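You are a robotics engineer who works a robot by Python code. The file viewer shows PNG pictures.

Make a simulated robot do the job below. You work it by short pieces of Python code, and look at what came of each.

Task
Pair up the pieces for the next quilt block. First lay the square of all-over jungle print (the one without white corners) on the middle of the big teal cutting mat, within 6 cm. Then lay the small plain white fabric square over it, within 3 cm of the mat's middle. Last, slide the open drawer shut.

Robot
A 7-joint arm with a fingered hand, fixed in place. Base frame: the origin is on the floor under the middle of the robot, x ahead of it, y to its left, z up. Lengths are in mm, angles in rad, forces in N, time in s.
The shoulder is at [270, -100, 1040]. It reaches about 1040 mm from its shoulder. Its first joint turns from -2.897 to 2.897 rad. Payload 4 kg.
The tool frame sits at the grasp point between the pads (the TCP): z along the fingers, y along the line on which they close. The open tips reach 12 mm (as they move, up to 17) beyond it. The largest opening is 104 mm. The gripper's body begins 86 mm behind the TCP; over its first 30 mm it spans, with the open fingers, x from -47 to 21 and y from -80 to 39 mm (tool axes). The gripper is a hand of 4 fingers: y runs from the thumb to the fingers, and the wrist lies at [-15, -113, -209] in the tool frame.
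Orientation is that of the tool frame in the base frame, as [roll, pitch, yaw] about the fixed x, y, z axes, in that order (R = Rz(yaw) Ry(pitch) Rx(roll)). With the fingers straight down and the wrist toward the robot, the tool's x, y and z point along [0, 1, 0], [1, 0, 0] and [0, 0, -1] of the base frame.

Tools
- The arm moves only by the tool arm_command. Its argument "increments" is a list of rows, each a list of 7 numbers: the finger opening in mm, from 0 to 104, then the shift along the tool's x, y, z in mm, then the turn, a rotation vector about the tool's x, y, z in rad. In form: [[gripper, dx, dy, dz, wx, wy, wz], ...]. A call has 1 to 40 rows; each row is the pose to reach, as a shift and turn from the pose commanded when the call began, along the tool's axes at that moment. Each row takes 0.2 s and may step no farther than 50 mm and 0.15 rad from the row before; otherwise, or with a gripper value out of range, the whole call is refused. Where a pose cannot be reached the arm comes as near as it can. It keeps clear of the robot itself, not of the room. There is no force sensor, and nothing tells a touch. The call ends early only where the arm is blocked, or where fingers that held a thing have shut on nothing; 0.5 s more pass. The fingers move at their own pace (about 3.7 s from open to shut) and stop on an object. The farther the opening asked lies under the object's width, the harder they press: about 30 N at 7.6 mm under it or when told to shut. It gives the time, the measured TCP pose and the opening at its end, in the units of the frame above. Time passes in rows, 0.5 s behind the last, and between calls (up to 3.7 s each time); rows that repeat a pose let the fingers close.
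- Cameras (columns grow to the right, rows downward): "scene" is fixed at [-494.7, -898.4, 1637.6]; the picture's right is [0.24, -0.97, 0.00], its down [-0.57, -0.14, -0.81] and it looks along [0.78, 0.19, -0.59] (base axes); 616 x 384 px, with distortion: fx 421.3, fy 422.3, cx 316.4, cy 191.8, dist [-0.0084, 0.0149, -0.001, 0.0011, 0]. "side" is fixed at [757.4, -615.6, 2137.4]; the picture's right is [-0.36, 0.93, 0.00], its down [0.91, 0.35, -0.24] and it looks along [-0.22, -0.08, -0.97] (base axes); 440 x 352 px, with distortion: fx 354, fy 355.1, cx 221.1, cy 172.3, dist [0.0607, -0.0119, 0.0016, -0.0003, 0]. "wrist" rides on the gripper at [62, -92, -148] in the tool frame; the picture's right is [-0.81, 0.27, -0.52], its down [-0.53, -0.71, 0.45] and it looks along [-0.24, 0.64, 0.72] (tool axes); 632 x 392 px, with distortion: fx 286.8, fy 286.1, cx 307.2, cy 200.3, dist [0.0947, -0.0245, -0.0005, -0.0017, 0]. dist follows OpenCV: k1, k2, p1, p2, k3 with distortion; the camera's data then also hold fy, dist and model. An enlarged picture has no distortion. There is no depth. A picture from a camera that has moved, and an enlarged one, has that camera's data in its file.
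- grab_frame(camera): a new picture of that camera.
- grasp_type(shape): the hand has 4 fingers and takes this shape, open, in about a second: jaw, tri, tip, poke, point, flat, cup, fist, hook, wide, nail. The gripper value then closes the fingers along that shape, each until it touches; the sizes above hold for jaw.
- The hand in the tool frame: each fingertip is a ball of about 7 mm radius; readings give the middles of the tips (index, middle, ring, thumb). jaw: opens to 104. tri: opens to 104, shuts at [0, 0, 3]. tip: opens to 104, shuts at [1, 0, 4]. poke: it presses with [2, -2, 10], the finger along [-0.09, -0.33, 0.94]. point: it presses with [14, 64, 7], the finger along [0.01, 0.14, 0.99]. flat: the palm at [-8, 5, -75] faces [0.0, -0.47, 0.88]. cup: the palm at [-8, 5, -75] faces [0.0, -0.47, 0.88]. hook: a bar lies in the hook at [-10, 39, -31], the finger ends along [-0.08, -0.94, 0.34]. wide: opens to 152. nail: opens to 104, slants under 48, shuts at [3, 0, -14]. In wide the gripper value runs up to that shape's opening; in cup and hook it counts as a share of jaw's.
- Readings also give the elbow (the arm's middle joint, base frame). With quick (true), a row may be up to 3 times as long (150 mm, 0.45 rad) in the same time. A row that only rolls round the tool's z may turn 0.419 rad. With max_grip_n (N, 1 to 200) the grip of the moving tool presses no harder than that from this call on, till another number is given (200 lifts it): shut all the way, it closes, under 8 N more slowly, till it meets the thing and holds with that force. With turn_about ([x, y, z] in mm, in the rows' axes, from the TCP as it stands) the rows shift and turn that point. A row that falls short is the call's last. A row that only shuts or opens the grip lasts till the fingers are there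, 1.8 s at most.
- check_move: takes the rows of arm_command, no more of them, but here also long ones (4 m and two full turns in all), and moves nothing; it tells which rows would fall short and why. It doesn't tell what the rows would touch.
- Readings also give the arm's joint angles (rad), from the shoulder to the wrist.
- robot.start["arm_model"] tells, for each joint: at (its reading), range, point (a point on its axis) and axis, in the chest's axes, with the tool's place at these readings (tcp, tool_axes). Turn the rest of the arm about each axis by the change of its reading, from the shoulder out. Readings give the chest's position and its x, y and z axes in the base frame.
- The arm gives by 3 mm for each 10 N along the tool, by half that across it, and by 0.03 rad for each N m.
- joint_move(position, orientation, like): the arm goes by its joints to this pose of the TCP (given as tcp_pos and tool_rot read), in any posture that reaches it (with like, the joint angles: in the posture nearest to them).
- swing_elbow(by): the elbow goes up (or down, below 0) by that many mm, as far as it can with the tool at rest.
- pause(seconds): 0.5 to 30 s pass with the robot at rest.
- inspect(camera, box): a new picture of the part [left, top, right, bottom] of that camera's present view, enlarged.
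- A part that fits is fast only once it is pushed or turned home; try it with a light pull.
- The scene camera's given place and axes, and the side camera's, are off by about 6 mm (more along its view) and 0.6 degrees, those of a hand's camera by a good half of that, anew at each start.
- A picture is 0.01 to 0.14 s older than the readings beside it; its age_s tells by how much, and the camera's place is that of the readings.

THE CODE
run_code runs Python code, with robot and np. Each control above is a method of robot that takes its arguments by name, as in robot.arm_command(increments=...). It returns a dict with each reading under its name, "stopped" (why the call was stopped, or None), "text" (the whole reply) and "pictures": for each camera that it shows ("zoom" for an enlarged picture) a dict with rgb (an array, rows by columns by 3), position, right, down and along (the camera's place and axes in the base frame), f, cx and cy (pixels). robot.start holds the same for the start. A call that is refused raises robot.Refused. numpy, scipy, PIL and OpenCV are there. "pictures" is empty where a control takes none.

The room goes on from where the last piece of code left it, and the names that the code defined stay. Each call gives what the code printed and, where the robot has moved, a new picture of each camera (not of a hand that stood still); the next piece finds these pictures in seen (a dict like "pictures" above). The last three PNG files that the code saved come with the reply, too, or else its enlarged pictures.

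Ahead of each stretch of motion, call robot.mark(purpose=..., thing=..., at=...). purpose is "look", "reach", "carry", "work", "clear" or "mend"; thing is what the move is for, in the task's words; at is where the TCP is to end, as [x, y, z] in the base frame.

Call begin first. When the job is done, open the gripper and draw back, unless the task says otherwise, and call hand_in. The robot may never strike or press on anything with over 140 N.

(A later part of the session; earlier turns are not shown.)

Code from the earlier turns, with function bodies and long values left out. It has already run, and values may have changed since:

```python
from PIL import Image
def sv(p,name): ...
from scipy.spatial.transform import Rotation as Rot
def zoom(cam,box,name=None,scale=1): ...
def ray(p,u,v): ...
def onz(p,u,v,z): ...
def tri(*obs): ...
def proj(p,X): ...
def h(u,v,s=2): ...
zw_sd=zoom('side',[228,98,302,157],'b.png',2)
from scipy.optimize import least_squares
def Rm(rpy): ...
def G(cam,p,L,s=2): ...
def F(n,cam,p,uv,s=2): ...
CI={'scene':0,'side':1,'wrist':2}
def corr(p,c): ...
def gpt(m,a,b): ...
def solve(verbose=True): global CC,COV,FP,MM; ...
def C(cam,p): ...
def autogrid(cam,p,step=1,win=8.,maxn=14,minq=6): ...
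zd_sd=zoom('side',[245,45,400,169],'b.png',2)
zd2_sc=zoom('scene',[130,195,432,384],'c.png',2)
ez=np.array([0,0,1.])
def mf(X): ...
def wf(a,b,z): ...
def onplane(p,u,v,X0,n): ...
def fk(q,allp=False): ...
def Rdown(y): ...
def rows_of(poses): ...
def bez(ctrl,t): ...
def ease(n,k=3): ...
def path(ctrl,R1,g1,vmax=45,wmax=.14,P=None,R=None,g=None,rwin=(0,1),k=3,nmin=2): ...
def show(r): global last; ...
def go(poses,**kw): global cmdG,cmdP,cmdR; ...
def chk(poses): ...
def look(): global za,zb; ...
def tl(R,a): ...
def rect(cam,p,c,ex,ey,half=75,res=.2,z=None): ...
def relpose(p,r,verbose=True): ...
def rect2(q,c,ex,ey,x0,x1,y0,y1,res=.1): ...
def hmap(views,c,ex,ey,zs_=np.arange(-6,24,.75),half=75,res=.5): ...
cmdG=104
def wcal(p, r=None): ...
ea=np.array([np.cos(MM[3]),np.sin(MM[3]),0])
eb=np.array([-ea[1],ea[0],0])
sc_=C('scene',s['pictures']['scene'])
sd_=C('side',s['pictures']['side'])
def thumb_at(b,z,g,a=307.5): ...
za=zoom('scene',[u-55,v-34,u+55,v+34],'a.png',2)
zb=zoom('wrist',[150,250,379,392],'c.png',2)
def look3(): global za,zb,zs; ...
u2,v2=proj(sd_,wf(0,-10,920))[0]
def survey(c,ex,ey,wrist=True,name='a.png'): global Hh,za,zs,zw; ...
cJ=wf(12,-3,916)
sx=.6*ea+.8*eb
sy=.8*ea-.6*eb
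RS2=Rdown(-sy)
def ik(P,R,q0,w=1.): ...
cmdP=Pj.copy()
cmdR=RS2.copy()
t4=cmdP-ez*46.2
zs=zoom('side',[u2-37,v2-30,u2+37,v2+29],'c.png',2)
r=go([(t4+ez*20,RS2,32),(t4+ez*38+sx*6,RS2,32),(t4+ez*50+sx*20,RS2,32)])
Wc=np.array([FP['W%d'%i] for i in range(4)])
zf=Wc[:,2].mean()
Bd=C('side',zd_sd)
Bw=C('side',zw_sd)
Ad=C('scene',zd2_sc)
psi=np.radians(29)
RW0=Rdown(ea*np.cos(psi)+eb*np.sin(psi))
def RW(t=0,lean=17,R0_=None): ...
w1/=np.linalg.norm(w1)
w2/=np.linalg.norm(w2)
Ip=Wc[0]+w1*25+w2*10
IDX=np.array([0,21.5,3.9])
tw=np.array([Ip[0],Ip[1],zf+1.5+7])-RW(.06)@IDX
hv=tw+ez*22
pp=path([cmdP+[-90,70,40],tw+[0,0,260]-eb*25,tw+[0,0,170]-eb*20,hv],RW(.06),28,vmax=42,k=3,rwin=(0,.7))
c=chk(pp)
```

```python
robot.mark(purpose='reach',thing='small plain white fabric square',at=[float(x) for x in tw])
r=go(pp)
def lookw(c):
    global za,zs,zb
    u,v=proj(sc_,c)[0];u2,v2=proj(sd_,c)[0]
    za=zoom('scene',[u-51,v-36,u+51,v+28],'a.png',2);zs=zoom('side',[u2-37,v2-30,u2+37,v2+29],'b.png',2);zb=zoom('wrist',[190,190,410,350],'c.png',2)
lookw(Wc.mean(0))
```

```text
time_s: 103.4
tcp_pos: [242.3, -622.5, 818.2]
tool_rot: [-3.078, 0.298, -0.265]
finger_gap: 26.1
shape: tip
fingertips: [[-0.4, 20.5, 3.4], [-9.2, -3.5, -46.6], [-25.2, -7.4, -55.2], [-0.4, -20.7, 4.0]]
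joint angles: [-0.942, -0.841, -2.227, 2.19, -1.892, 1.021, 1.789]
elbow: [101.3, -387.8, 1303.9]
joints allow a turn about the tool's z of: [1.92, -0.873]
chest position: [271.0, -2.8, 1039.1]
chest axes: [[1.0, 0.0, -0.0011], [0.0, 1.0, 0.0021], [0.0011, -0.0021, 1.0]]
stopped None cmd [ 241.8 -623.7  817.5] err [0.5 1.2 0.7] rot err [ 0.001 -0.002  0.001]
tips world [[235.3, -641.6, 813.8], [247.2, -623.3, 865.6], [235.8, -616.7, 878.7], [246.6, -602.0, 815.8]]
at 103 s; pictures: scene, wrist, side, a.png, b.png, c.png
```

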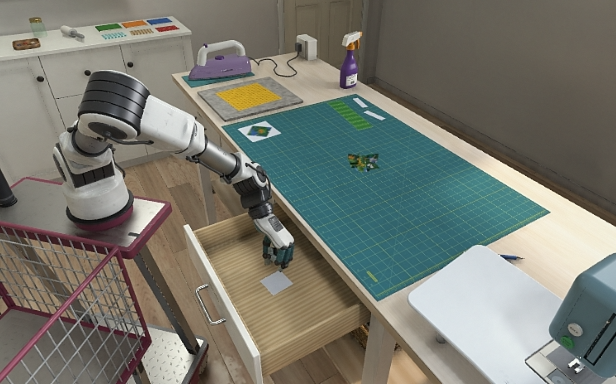

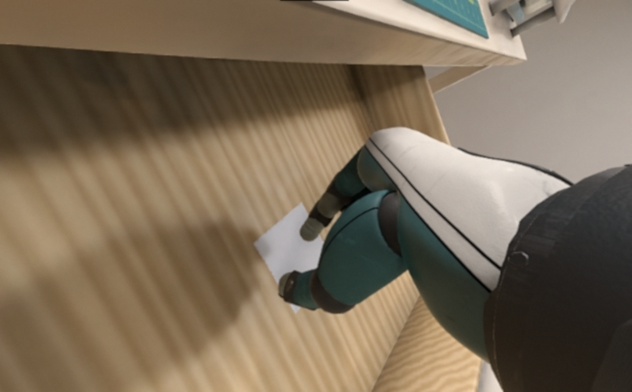

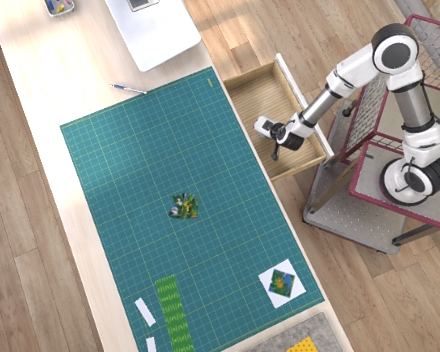

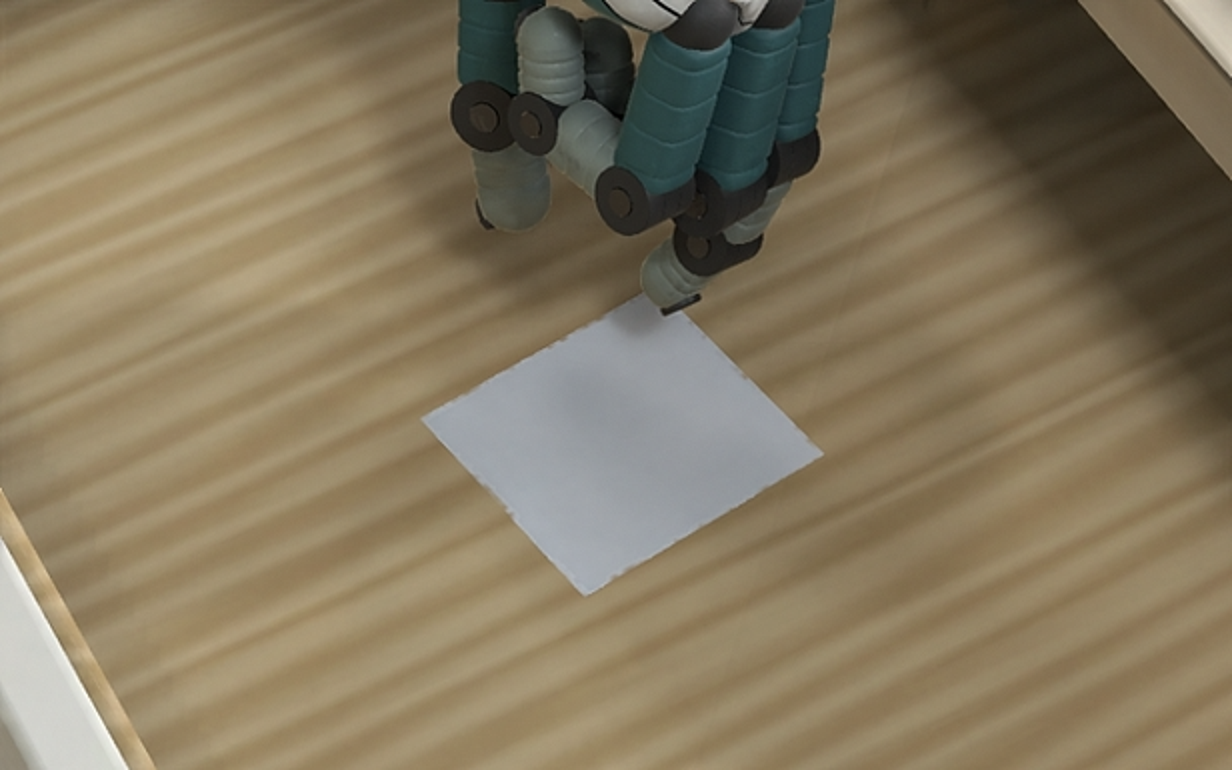

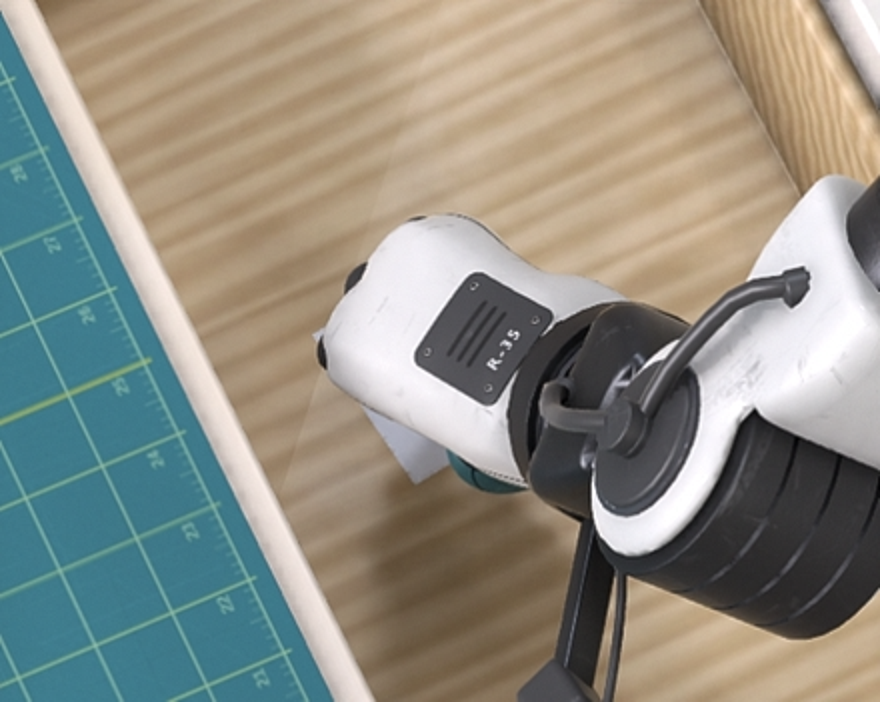

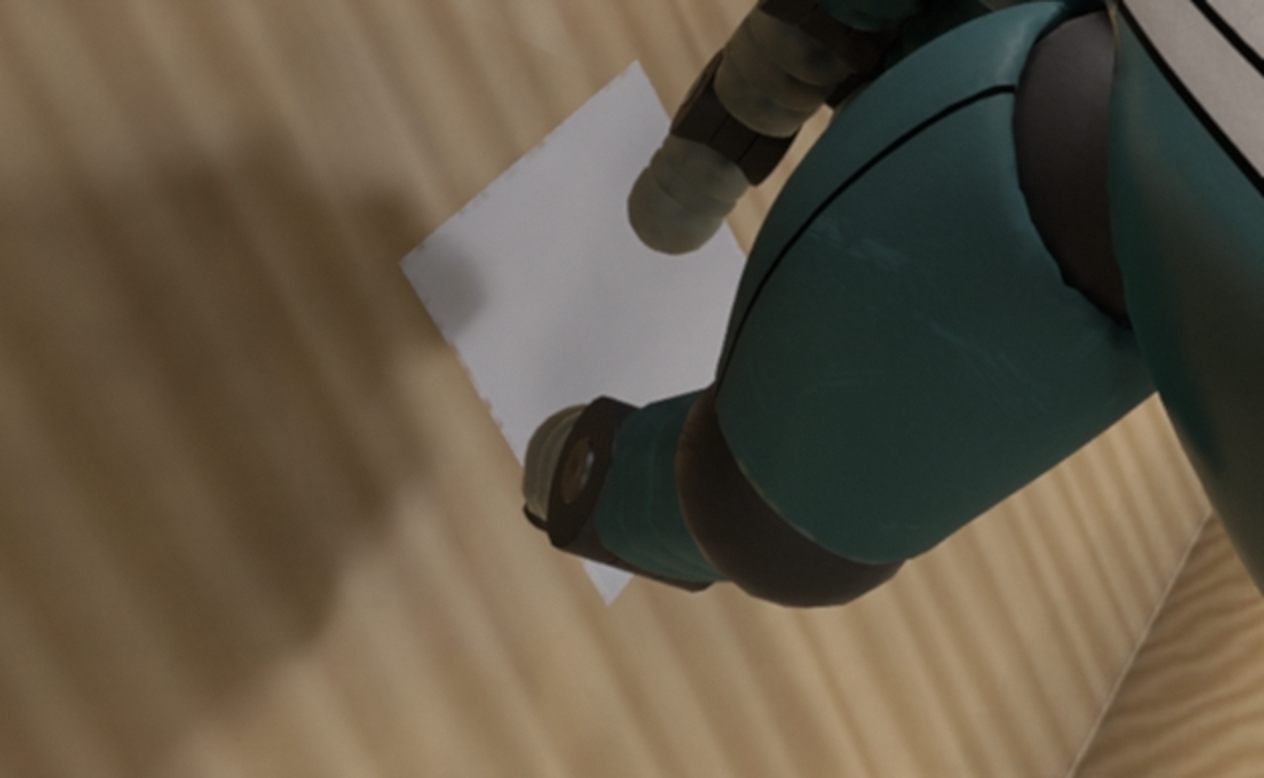

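```python
q=C('wrist',zb);obs=np.array([h(399,264),h(637,59),h(609,606)]);Xs=Wc[[0,1,3]]
def res(d):
    qq=dict(q);qq['position']=q['position']+d;return (proj(qq,Xs)-obs).ravel()
o=least_squares(res,np.zeros(3));print(o.x,o.fun)
print(proj(C('scene',za),[[235.3,-641.6,813.8],[246.6,-602,815.8]])*2)
for uv in [(1210,515),(1070,772)]: print('wall foot',mf(onz(q,*h(*uv),zf-.3-o.x[2])+o.x))
im=Image.fromarray(np.clip(np.asarray(za['rgb'])*1.6,0,255).astype(np.uint8)).crop((210,30,430,170)).resize((1320,840),Image.LANCZOS);im.save('a.png')
```

```text
[-0.952  0.779 -2.517] [ 0.711 -1.035 -0.563  0.441 -0.269  0.719]
[[670.664 267.906]
 [515.104 192.517]]
wall foot [ 352.1 -552.6  781.6]
wall foot [ 256.8 -551.1  781.6]
at 103 s; pictures: a.png
```

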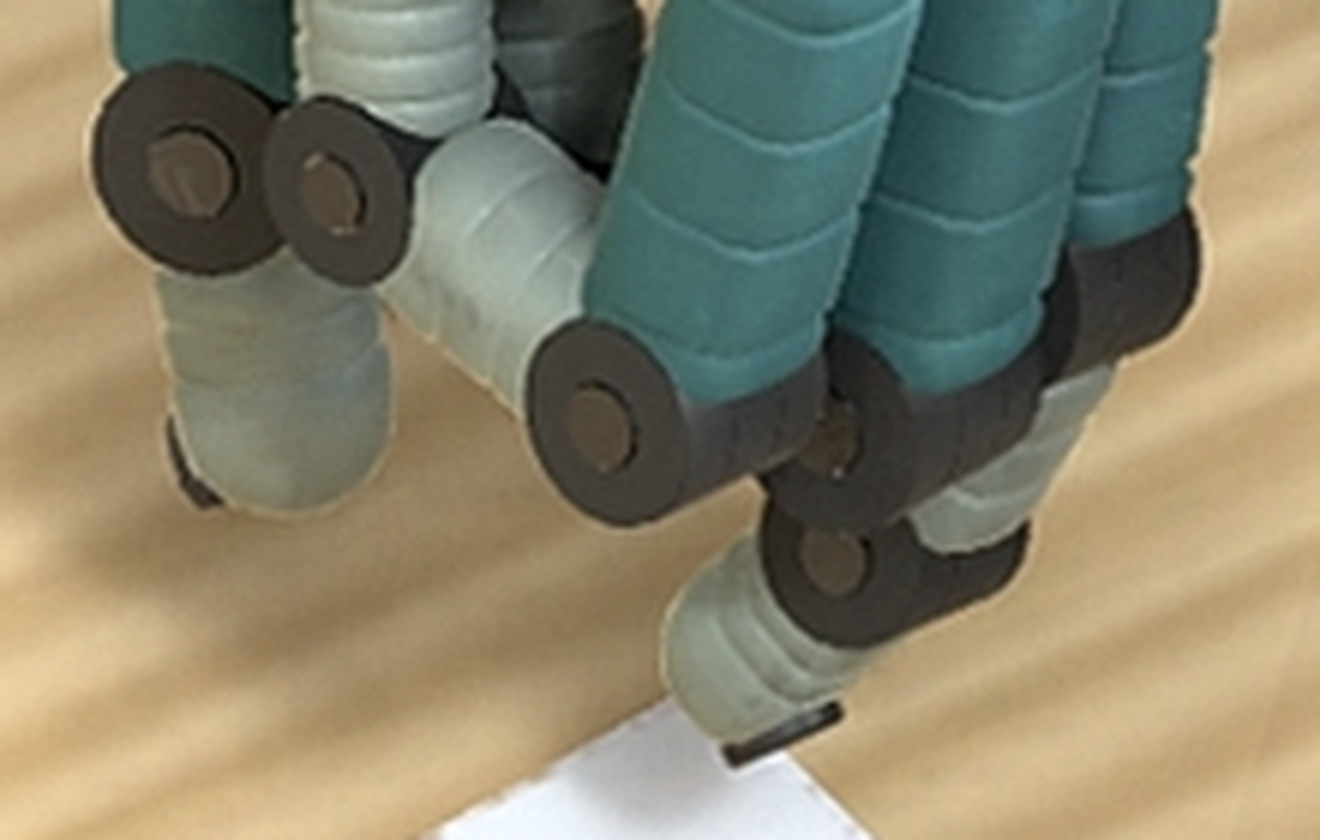

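```python
print(cmdP, cmdG, tw, Ip, hv)
print(np.round(cmdR,3))
lookw(wf(193,-440,782))
```

```text
[ 241.804 -623.682  817.455] 28.0 [ 241.804 -623.682  795.455] [ 234.792 -643.761  782.072] [ 241.804 -623.682  817.455]
[[ 0.923 -0.278 -0.265]
 [-0.25  -0.959  0.137]
 [-0.292 -0.06  -0.955]]
at 103 s; pictures: a.png, b.png, c.png
```

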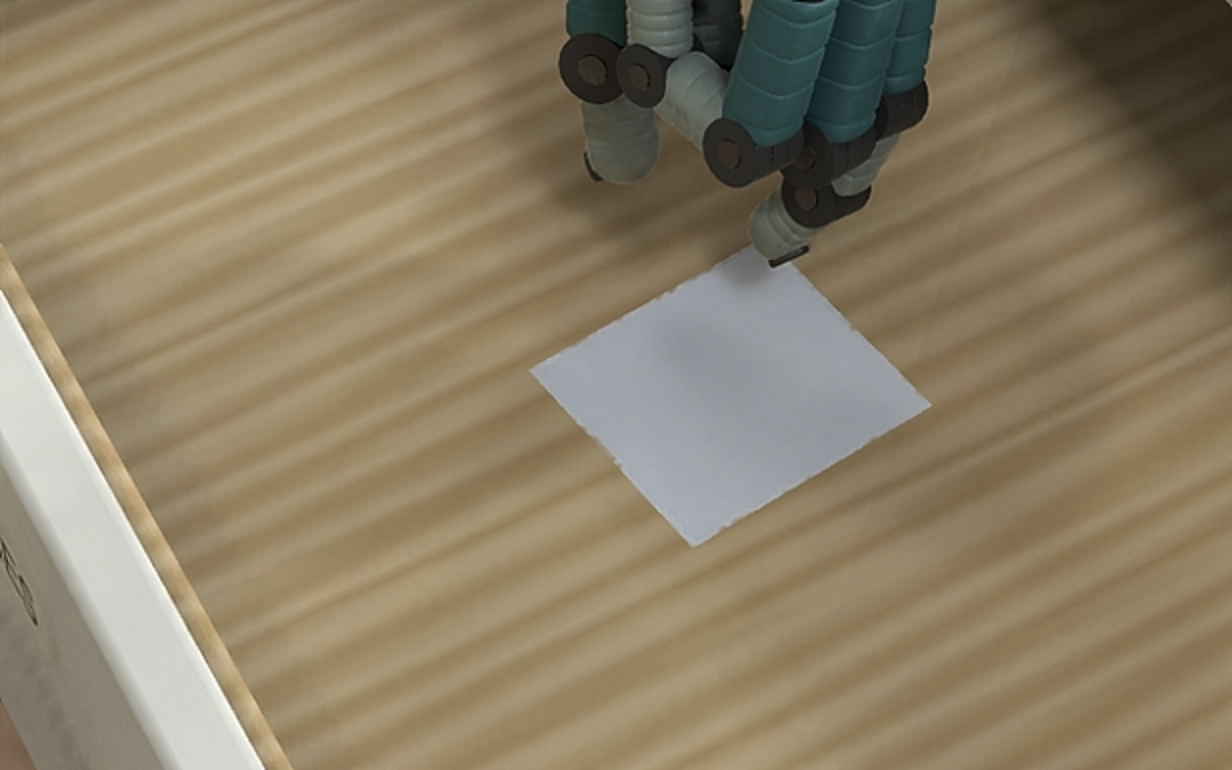

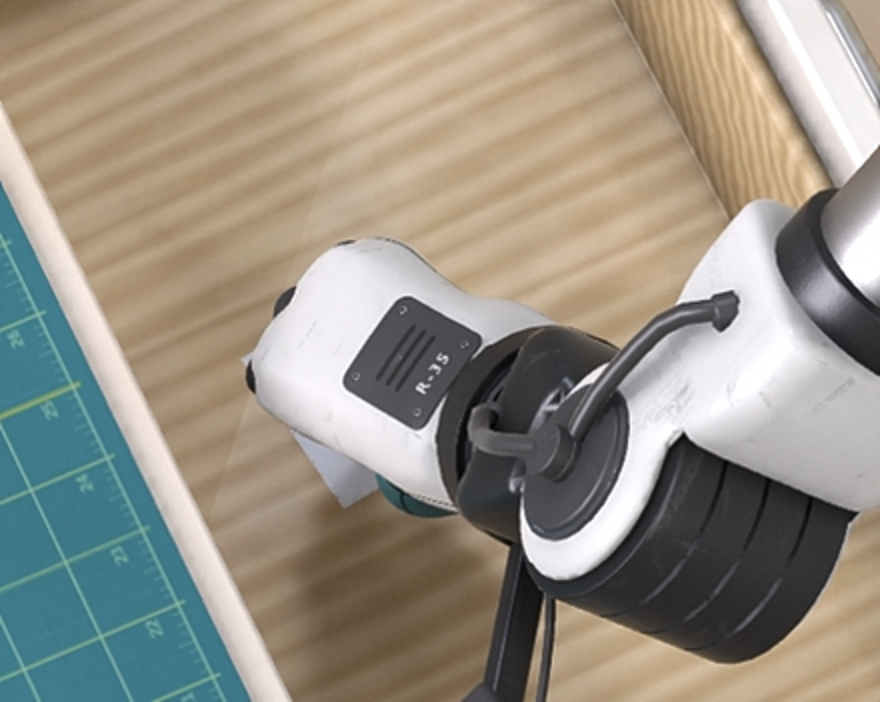

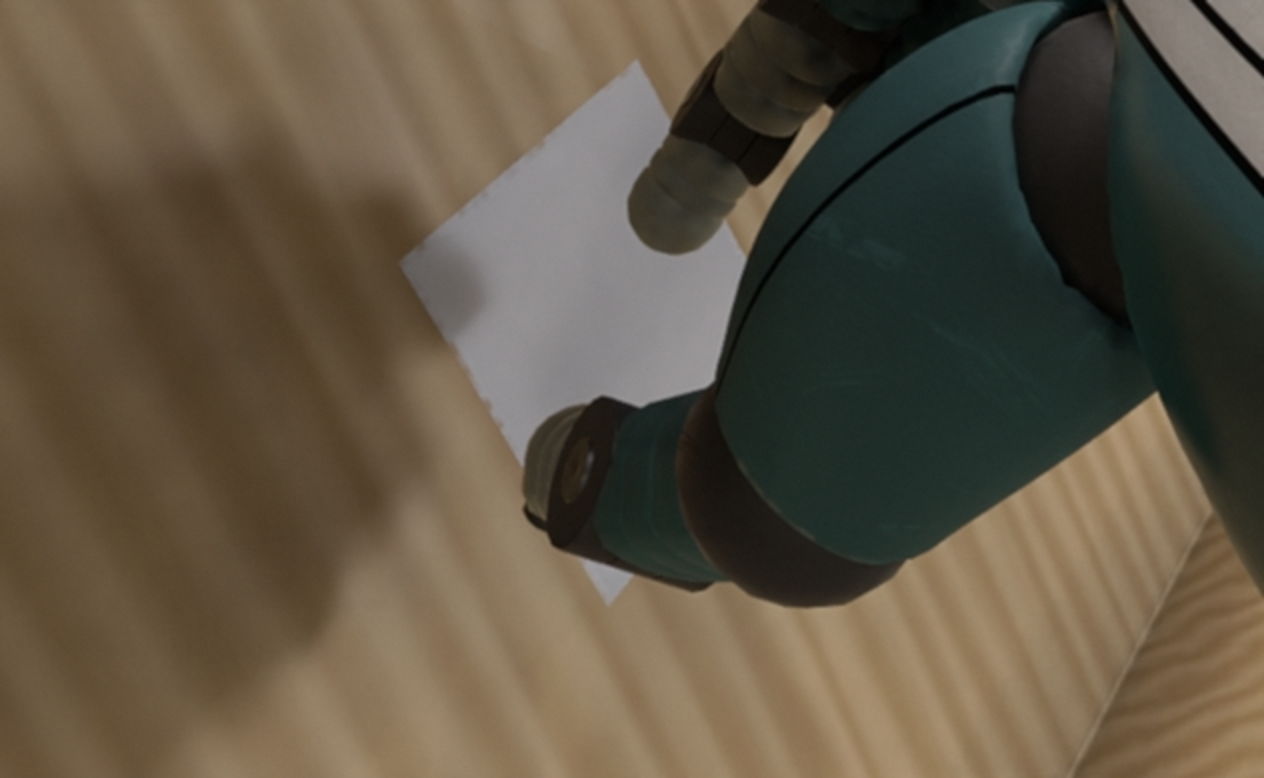

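```python
for cam,n in (('scene','a.png'),('side','b.png'),('wrist','c.png')):
    p=robot.grab_frame(camera=cam)['pictures'][cam]
    im=Image.fromarray(np.asarray(p['rgb']).astype(np.uint8));im.resize((im.width*2,im.height*2),Image.BICUBIC).save(n)
print(last['text'])
```

```text
time_s: 103.4
tcp_pos: [242.3, -622.5, 818.2]
tool_rot: [-3.078, 0.298, -0.265]
finger_gap: 26.1
shape: tip
fingertips: [[-0.4, 20.5, 3.4], [-9.2, -3.5, -46.6], [-25.2, -7.4, -55.2], [-0.4, -20.7, 4.0]]
joint angles: [-0.942, -0.841, -2.227, 2.19, -1.892, 1.021, 1.789]
elbow: [101.3, -387.8, 1303.9]
joints allow a turn about the tool's z of: [1.92, -0.873]
chest position: [271.0, -2.8, 1039.1]
chest axes: [[1.0, 0.0, -0.0011], [0.0, 1.0, 0.0021], [0.0011, -0.0021, 1.0]]
at 103 s; pictures: a.png, b.png, c.png
```

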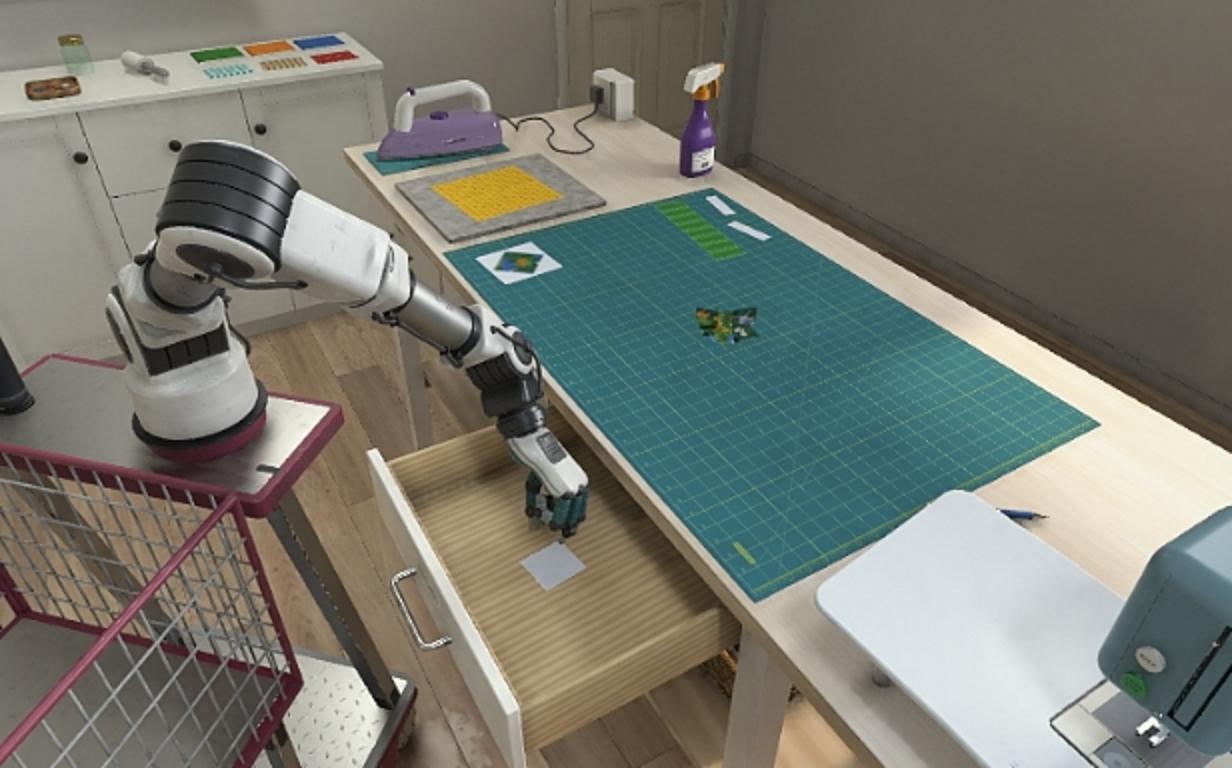

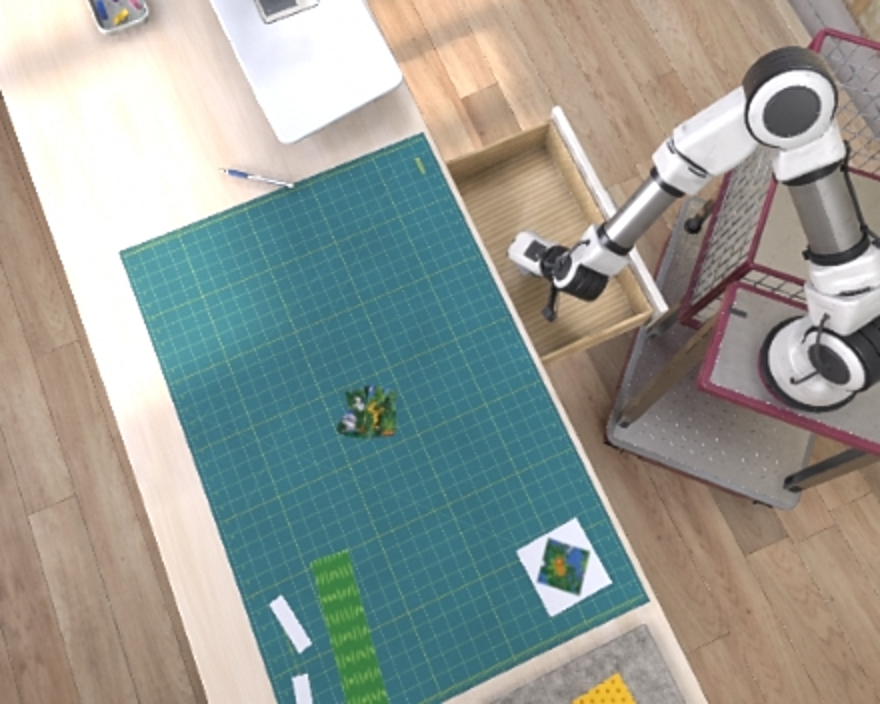

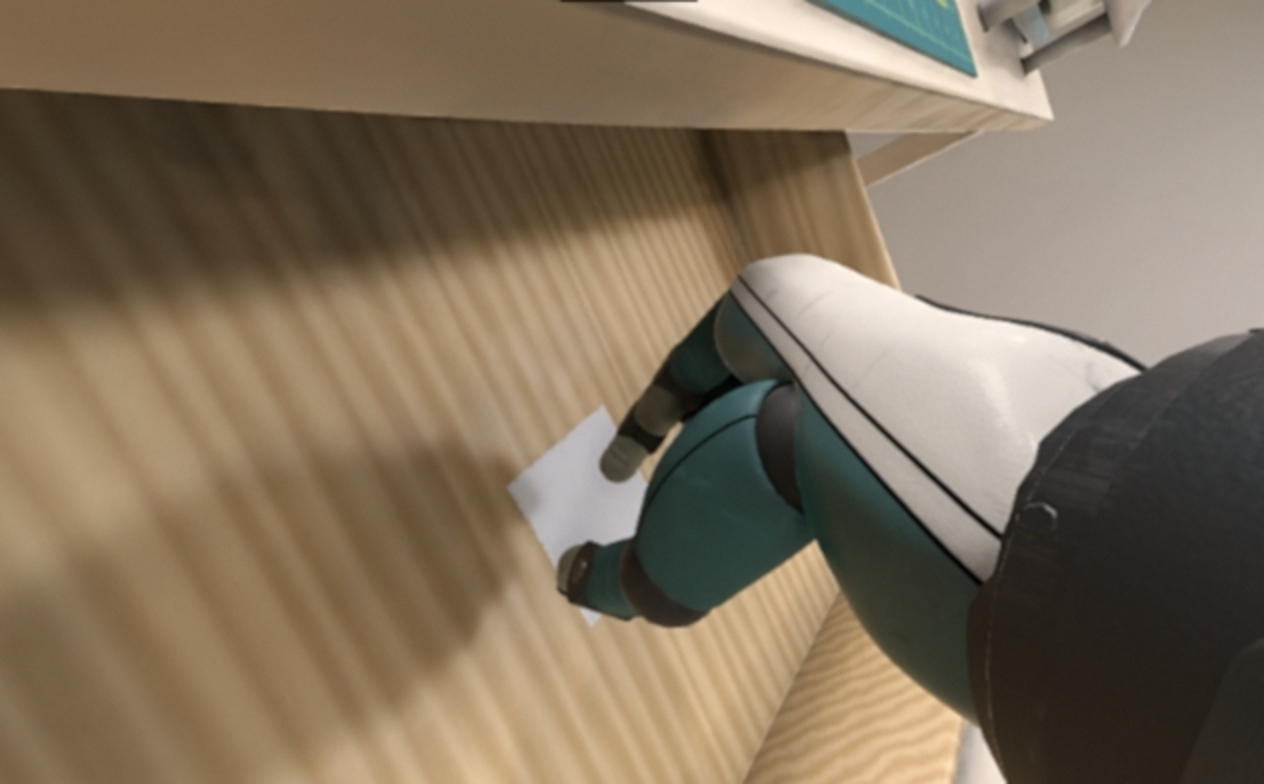

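```python
robot.mark(purpose='reach',thing='small plain white fabric square',at=tw.tolist())
ps=path([tw],cmdR,28,vmax=9,k=2)
go(ps,max_grip_n=6)
lookw(wf(193,-440,782))
```

```text
time_s: 104.5
tcp_pos: [241.9, -622.4, 795.3]
tool_rot: [-3.078, 0.298, -0.265]
finger_gap: 31.2
shape: tip
fingertips: [[0.1, 20.8, 4.4], [-9.2, -3.5, -46.6], [-25.2, -7.4, -55.2], [-0.1, -22.7, 3.1]]
joint angles: [-0.923, -0.929, -2.199, 2.189, -1.958, 1.089, 1.808]
elbow: [83.0, -401.4, 1275.9]
joints allow a turn about the tool's z of: [1.745, -0.873]
chest position: [271.0, -2.9, 1039.1]
chest axes: [[1.0, 0.0001, -0.001], [-0.0001, 1.0, 0.0022], [0.001, -0.0022, 1.0]]
stopped None cmd [ 241.8 -623.7  795.5] err [ 0.1  1.3 -0.2] rot err [ 0.001 -0.002  0.001]
tips world [[235.0, -641.7, 789.8], [246.8, -623.2, 842.7], [235.4, -616.6, 855.8], [247.3, -600.2, 793.8]]
at 105 s; pictures: scene, wrist, side, a.png, b.png, c.png
```

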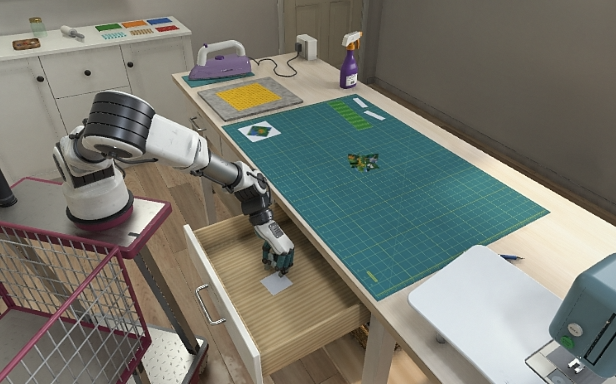

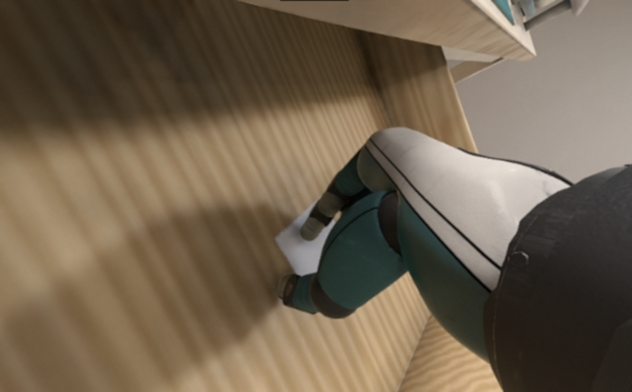

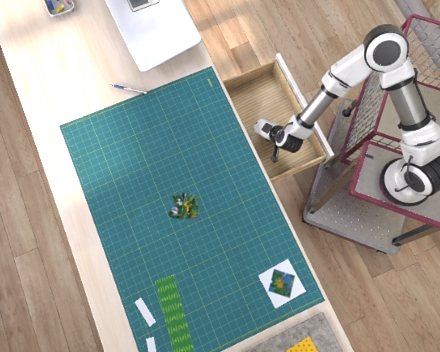

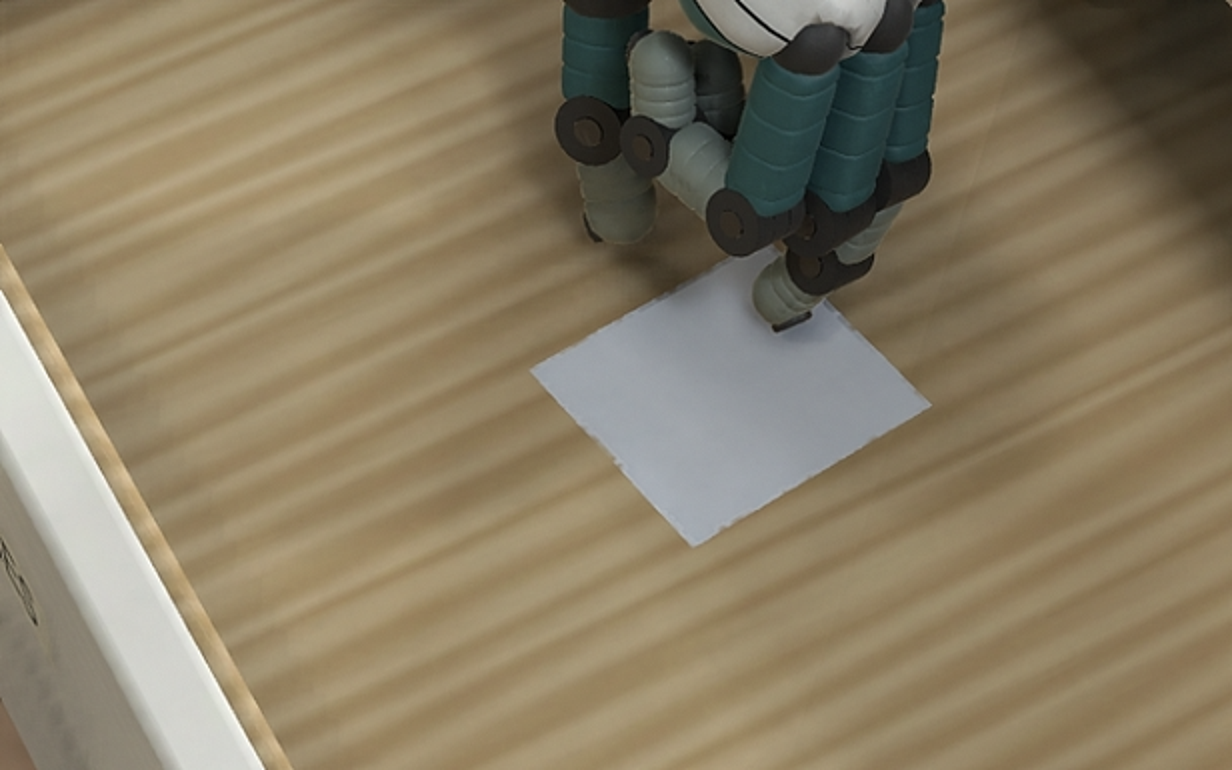

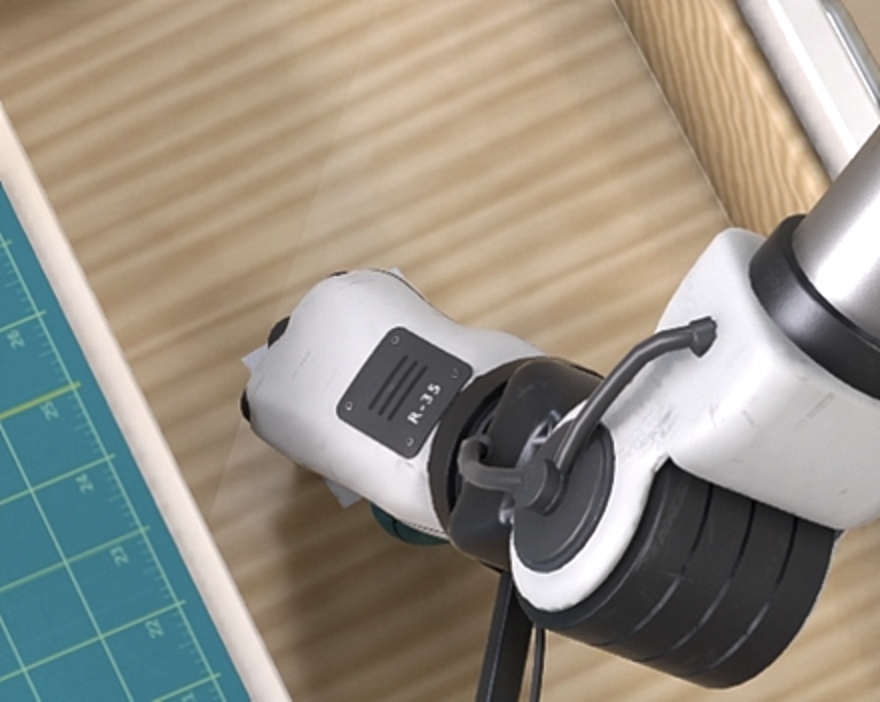

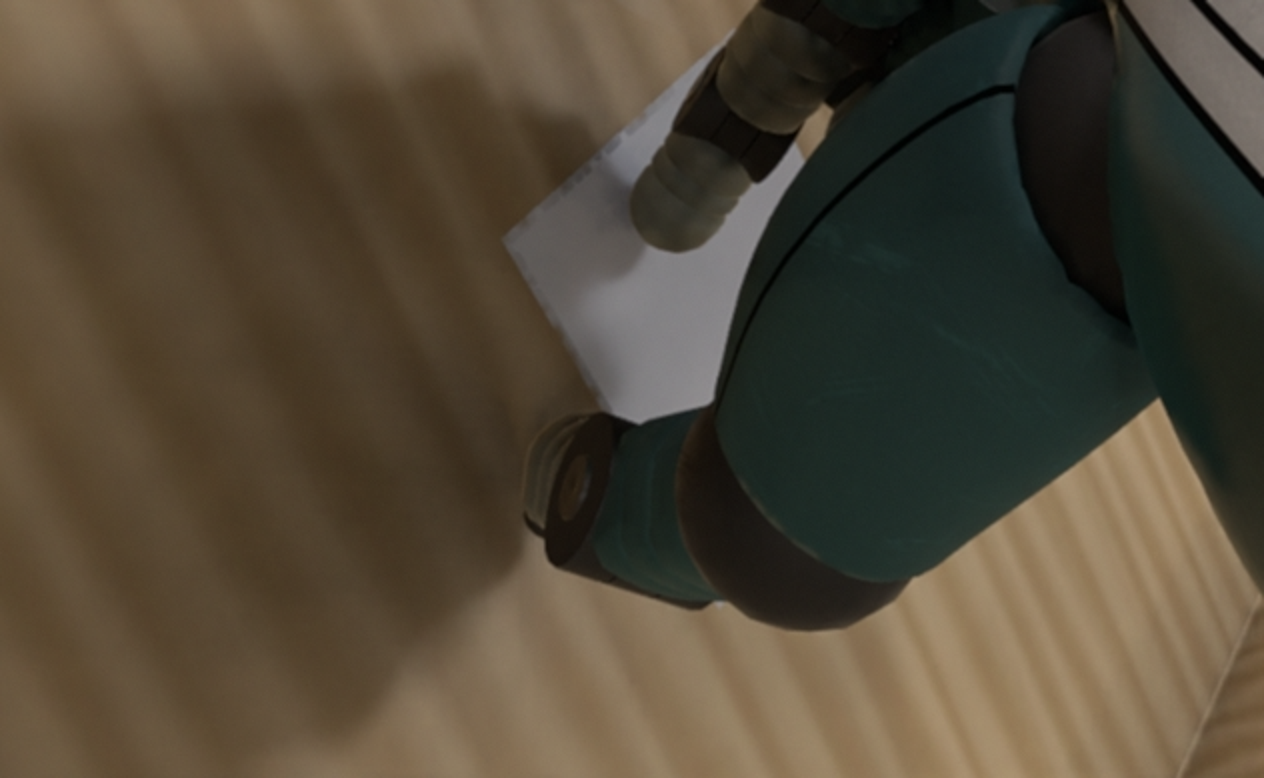

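```python
tgt=tw-eb*70+np.array([0,0,-.8])
robot.mark(purpose='work',thing='small plain white fabric square',at=tgt.tolist())
p0=tw+np.array([0,0,-.8])
ps=path([tgt],cmdR,28,vmax=14,P=p0,k=2)
chk(ps)
go(ps)
lookw(wf(193,-500,782))
```

```text
7 every row is in reach
fingertips at the last pose, as now bent (base frame): [[186.0, -594.0, 790.0], [198.0, -574.0, 842.0], [186.0, -569.0, 855.0], [198.0, -552.0, 793.0]]
time_s: 106.4
tcp_pos: [192.1, -574.9, 796.1]
tool_rot: [-3.079, 0.297, -0.264]
finger_gap: 30.3
shape: tip
fingertips: [[0.1, 20.8, 4.4], [-9.2, -3.5, -46.6], [-25.2, -7.4, -55.2], [-0.1, -22.7, 3.1]]
joint angles: [-0.773, -0.883, -2.197, 2.337, -2.066, 1.056, 1.859]
elbow: [48.2, -361.1, 1290.6]
joints allow a turn about the tool's z of: [1.745, -0.873]
chest position: [271.3, -1.3, 1039.6]
chest axes: [[1.0, 0.0, -0.001], [0.0, 1.0, 0.002], [0.001, -0.002, 1.0]]
stopped None cmd [ 192.5 -574.   794.7] err [-0.4 -0.9  1.4] rot err [-0.    -0.001  0.   ]
tips world [[185.2, -594.3, 790.6], [197.0, -575.6, 843.5], [185.6, -569.1, 856.6], [197.5, -552.7, 794.5]]
at 106 s; pictures: scene, wrist, side, a.png, b.png, c.png
```

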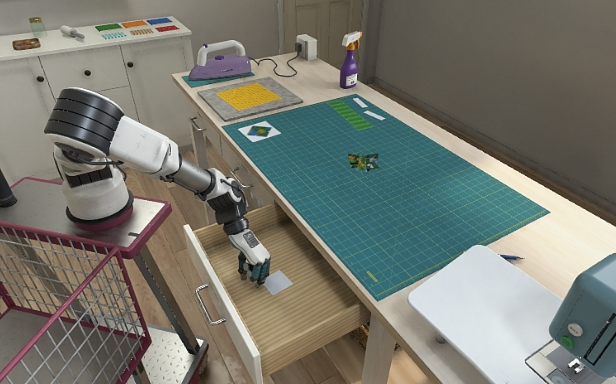

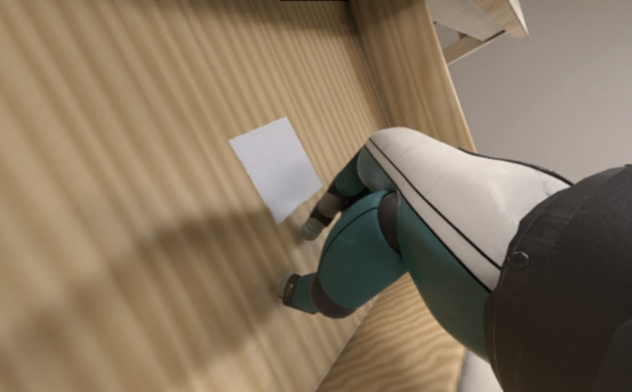

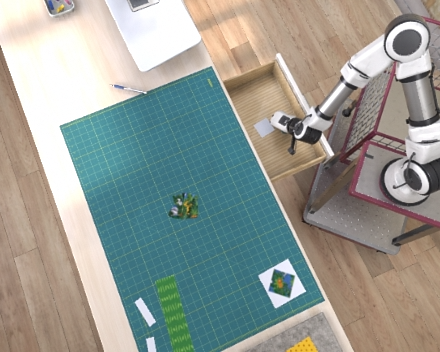

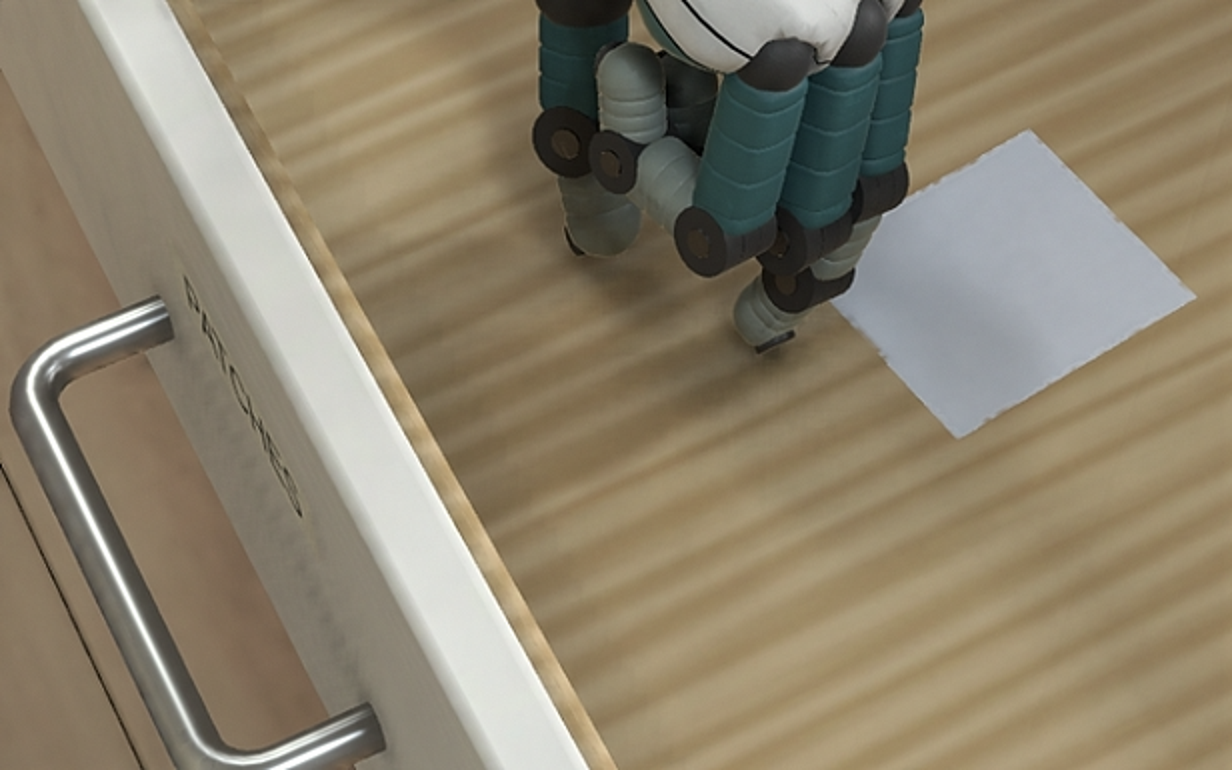

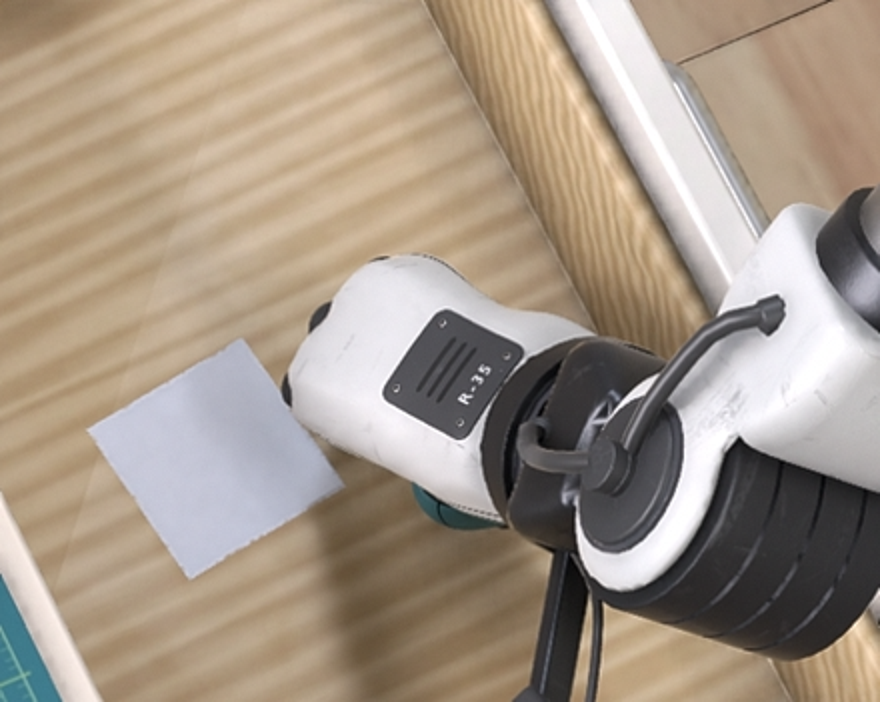

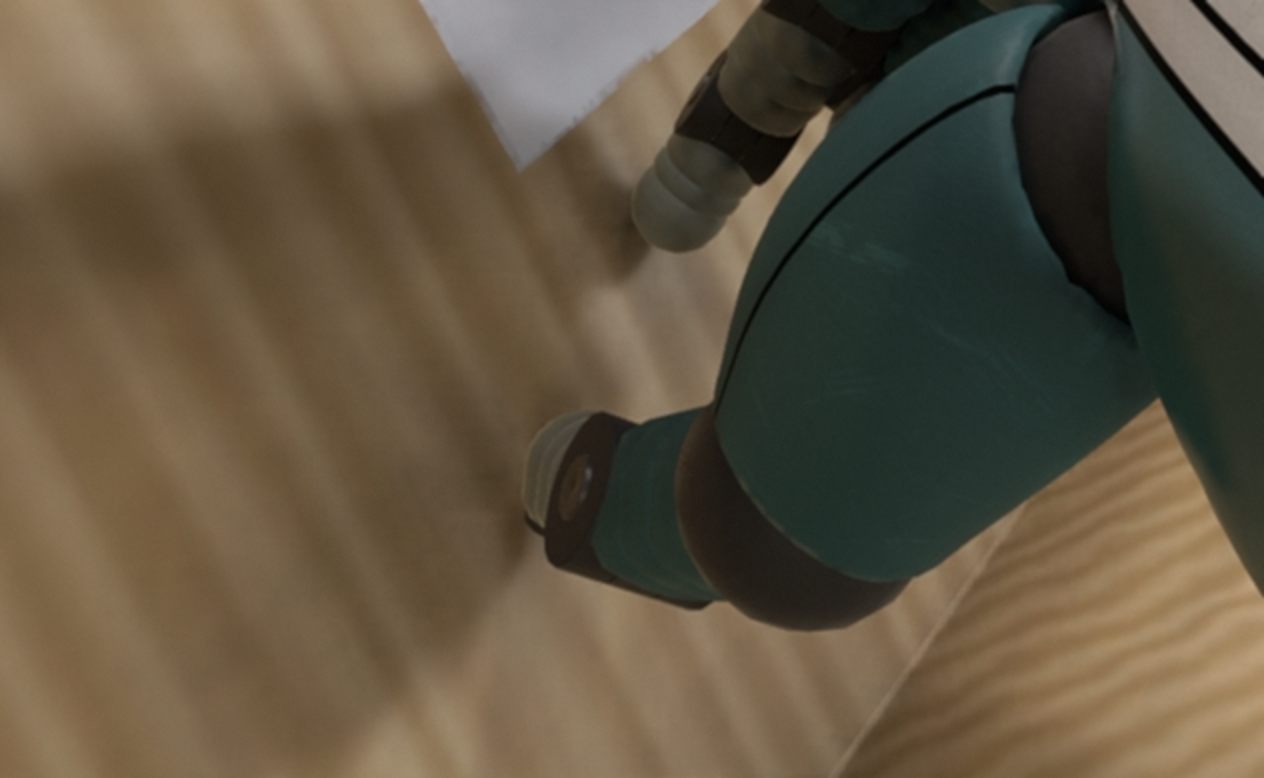

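```python
print(CC,CI)
zw=zoom('wrist',[210,100,350,240],'c.png',2)
print(zw['rgb'].shape, za['rgb'].shape, zs['rgb'].shape)
A=C('scene',za);S=C('side',zs)
for (ua,va),(us,vs) in (((1030,128),(189,579)),((1196,296),(87,430)),((959,439),(244,338))):
    X,e=tri((A,*h(ua,va)),(S,*h(us,vs)));print(X,mf(X),e)
u,v=proj(sc_,np.array([185.2,-594.3,788]))[0]
zt=zoom('scene',[u-34,v-24,u+22,v+11],'a.png',2)
```

```text
[[ 2.435  5.195 -2.867 -0.003  0.013 -0.01 ]
 [ 0.137  1.428  2.795  0.001  0.001 -0.001]
 [ 2.921 -1.189 -4.965 -0.002 -0.004 -0.002]] {'scene': 0, 'side': 1, 'wrist': 2}
(389, 632, 3) (385, 616, 3) (351, 440, 3)
[ 257.9 -630.   782.4] [ 157.7 -385.8  782.4] [0.0, 0.0]
[ 219.8 -680.1  782. ] [ 220.1 -377.1  782. ] [0.0, 0.0]
[ 169.2 -641.8  781.9] [ 229.  -440.   781.9] [0.5, 0.5]
at 106 s; pictures: c.png, a.png
```

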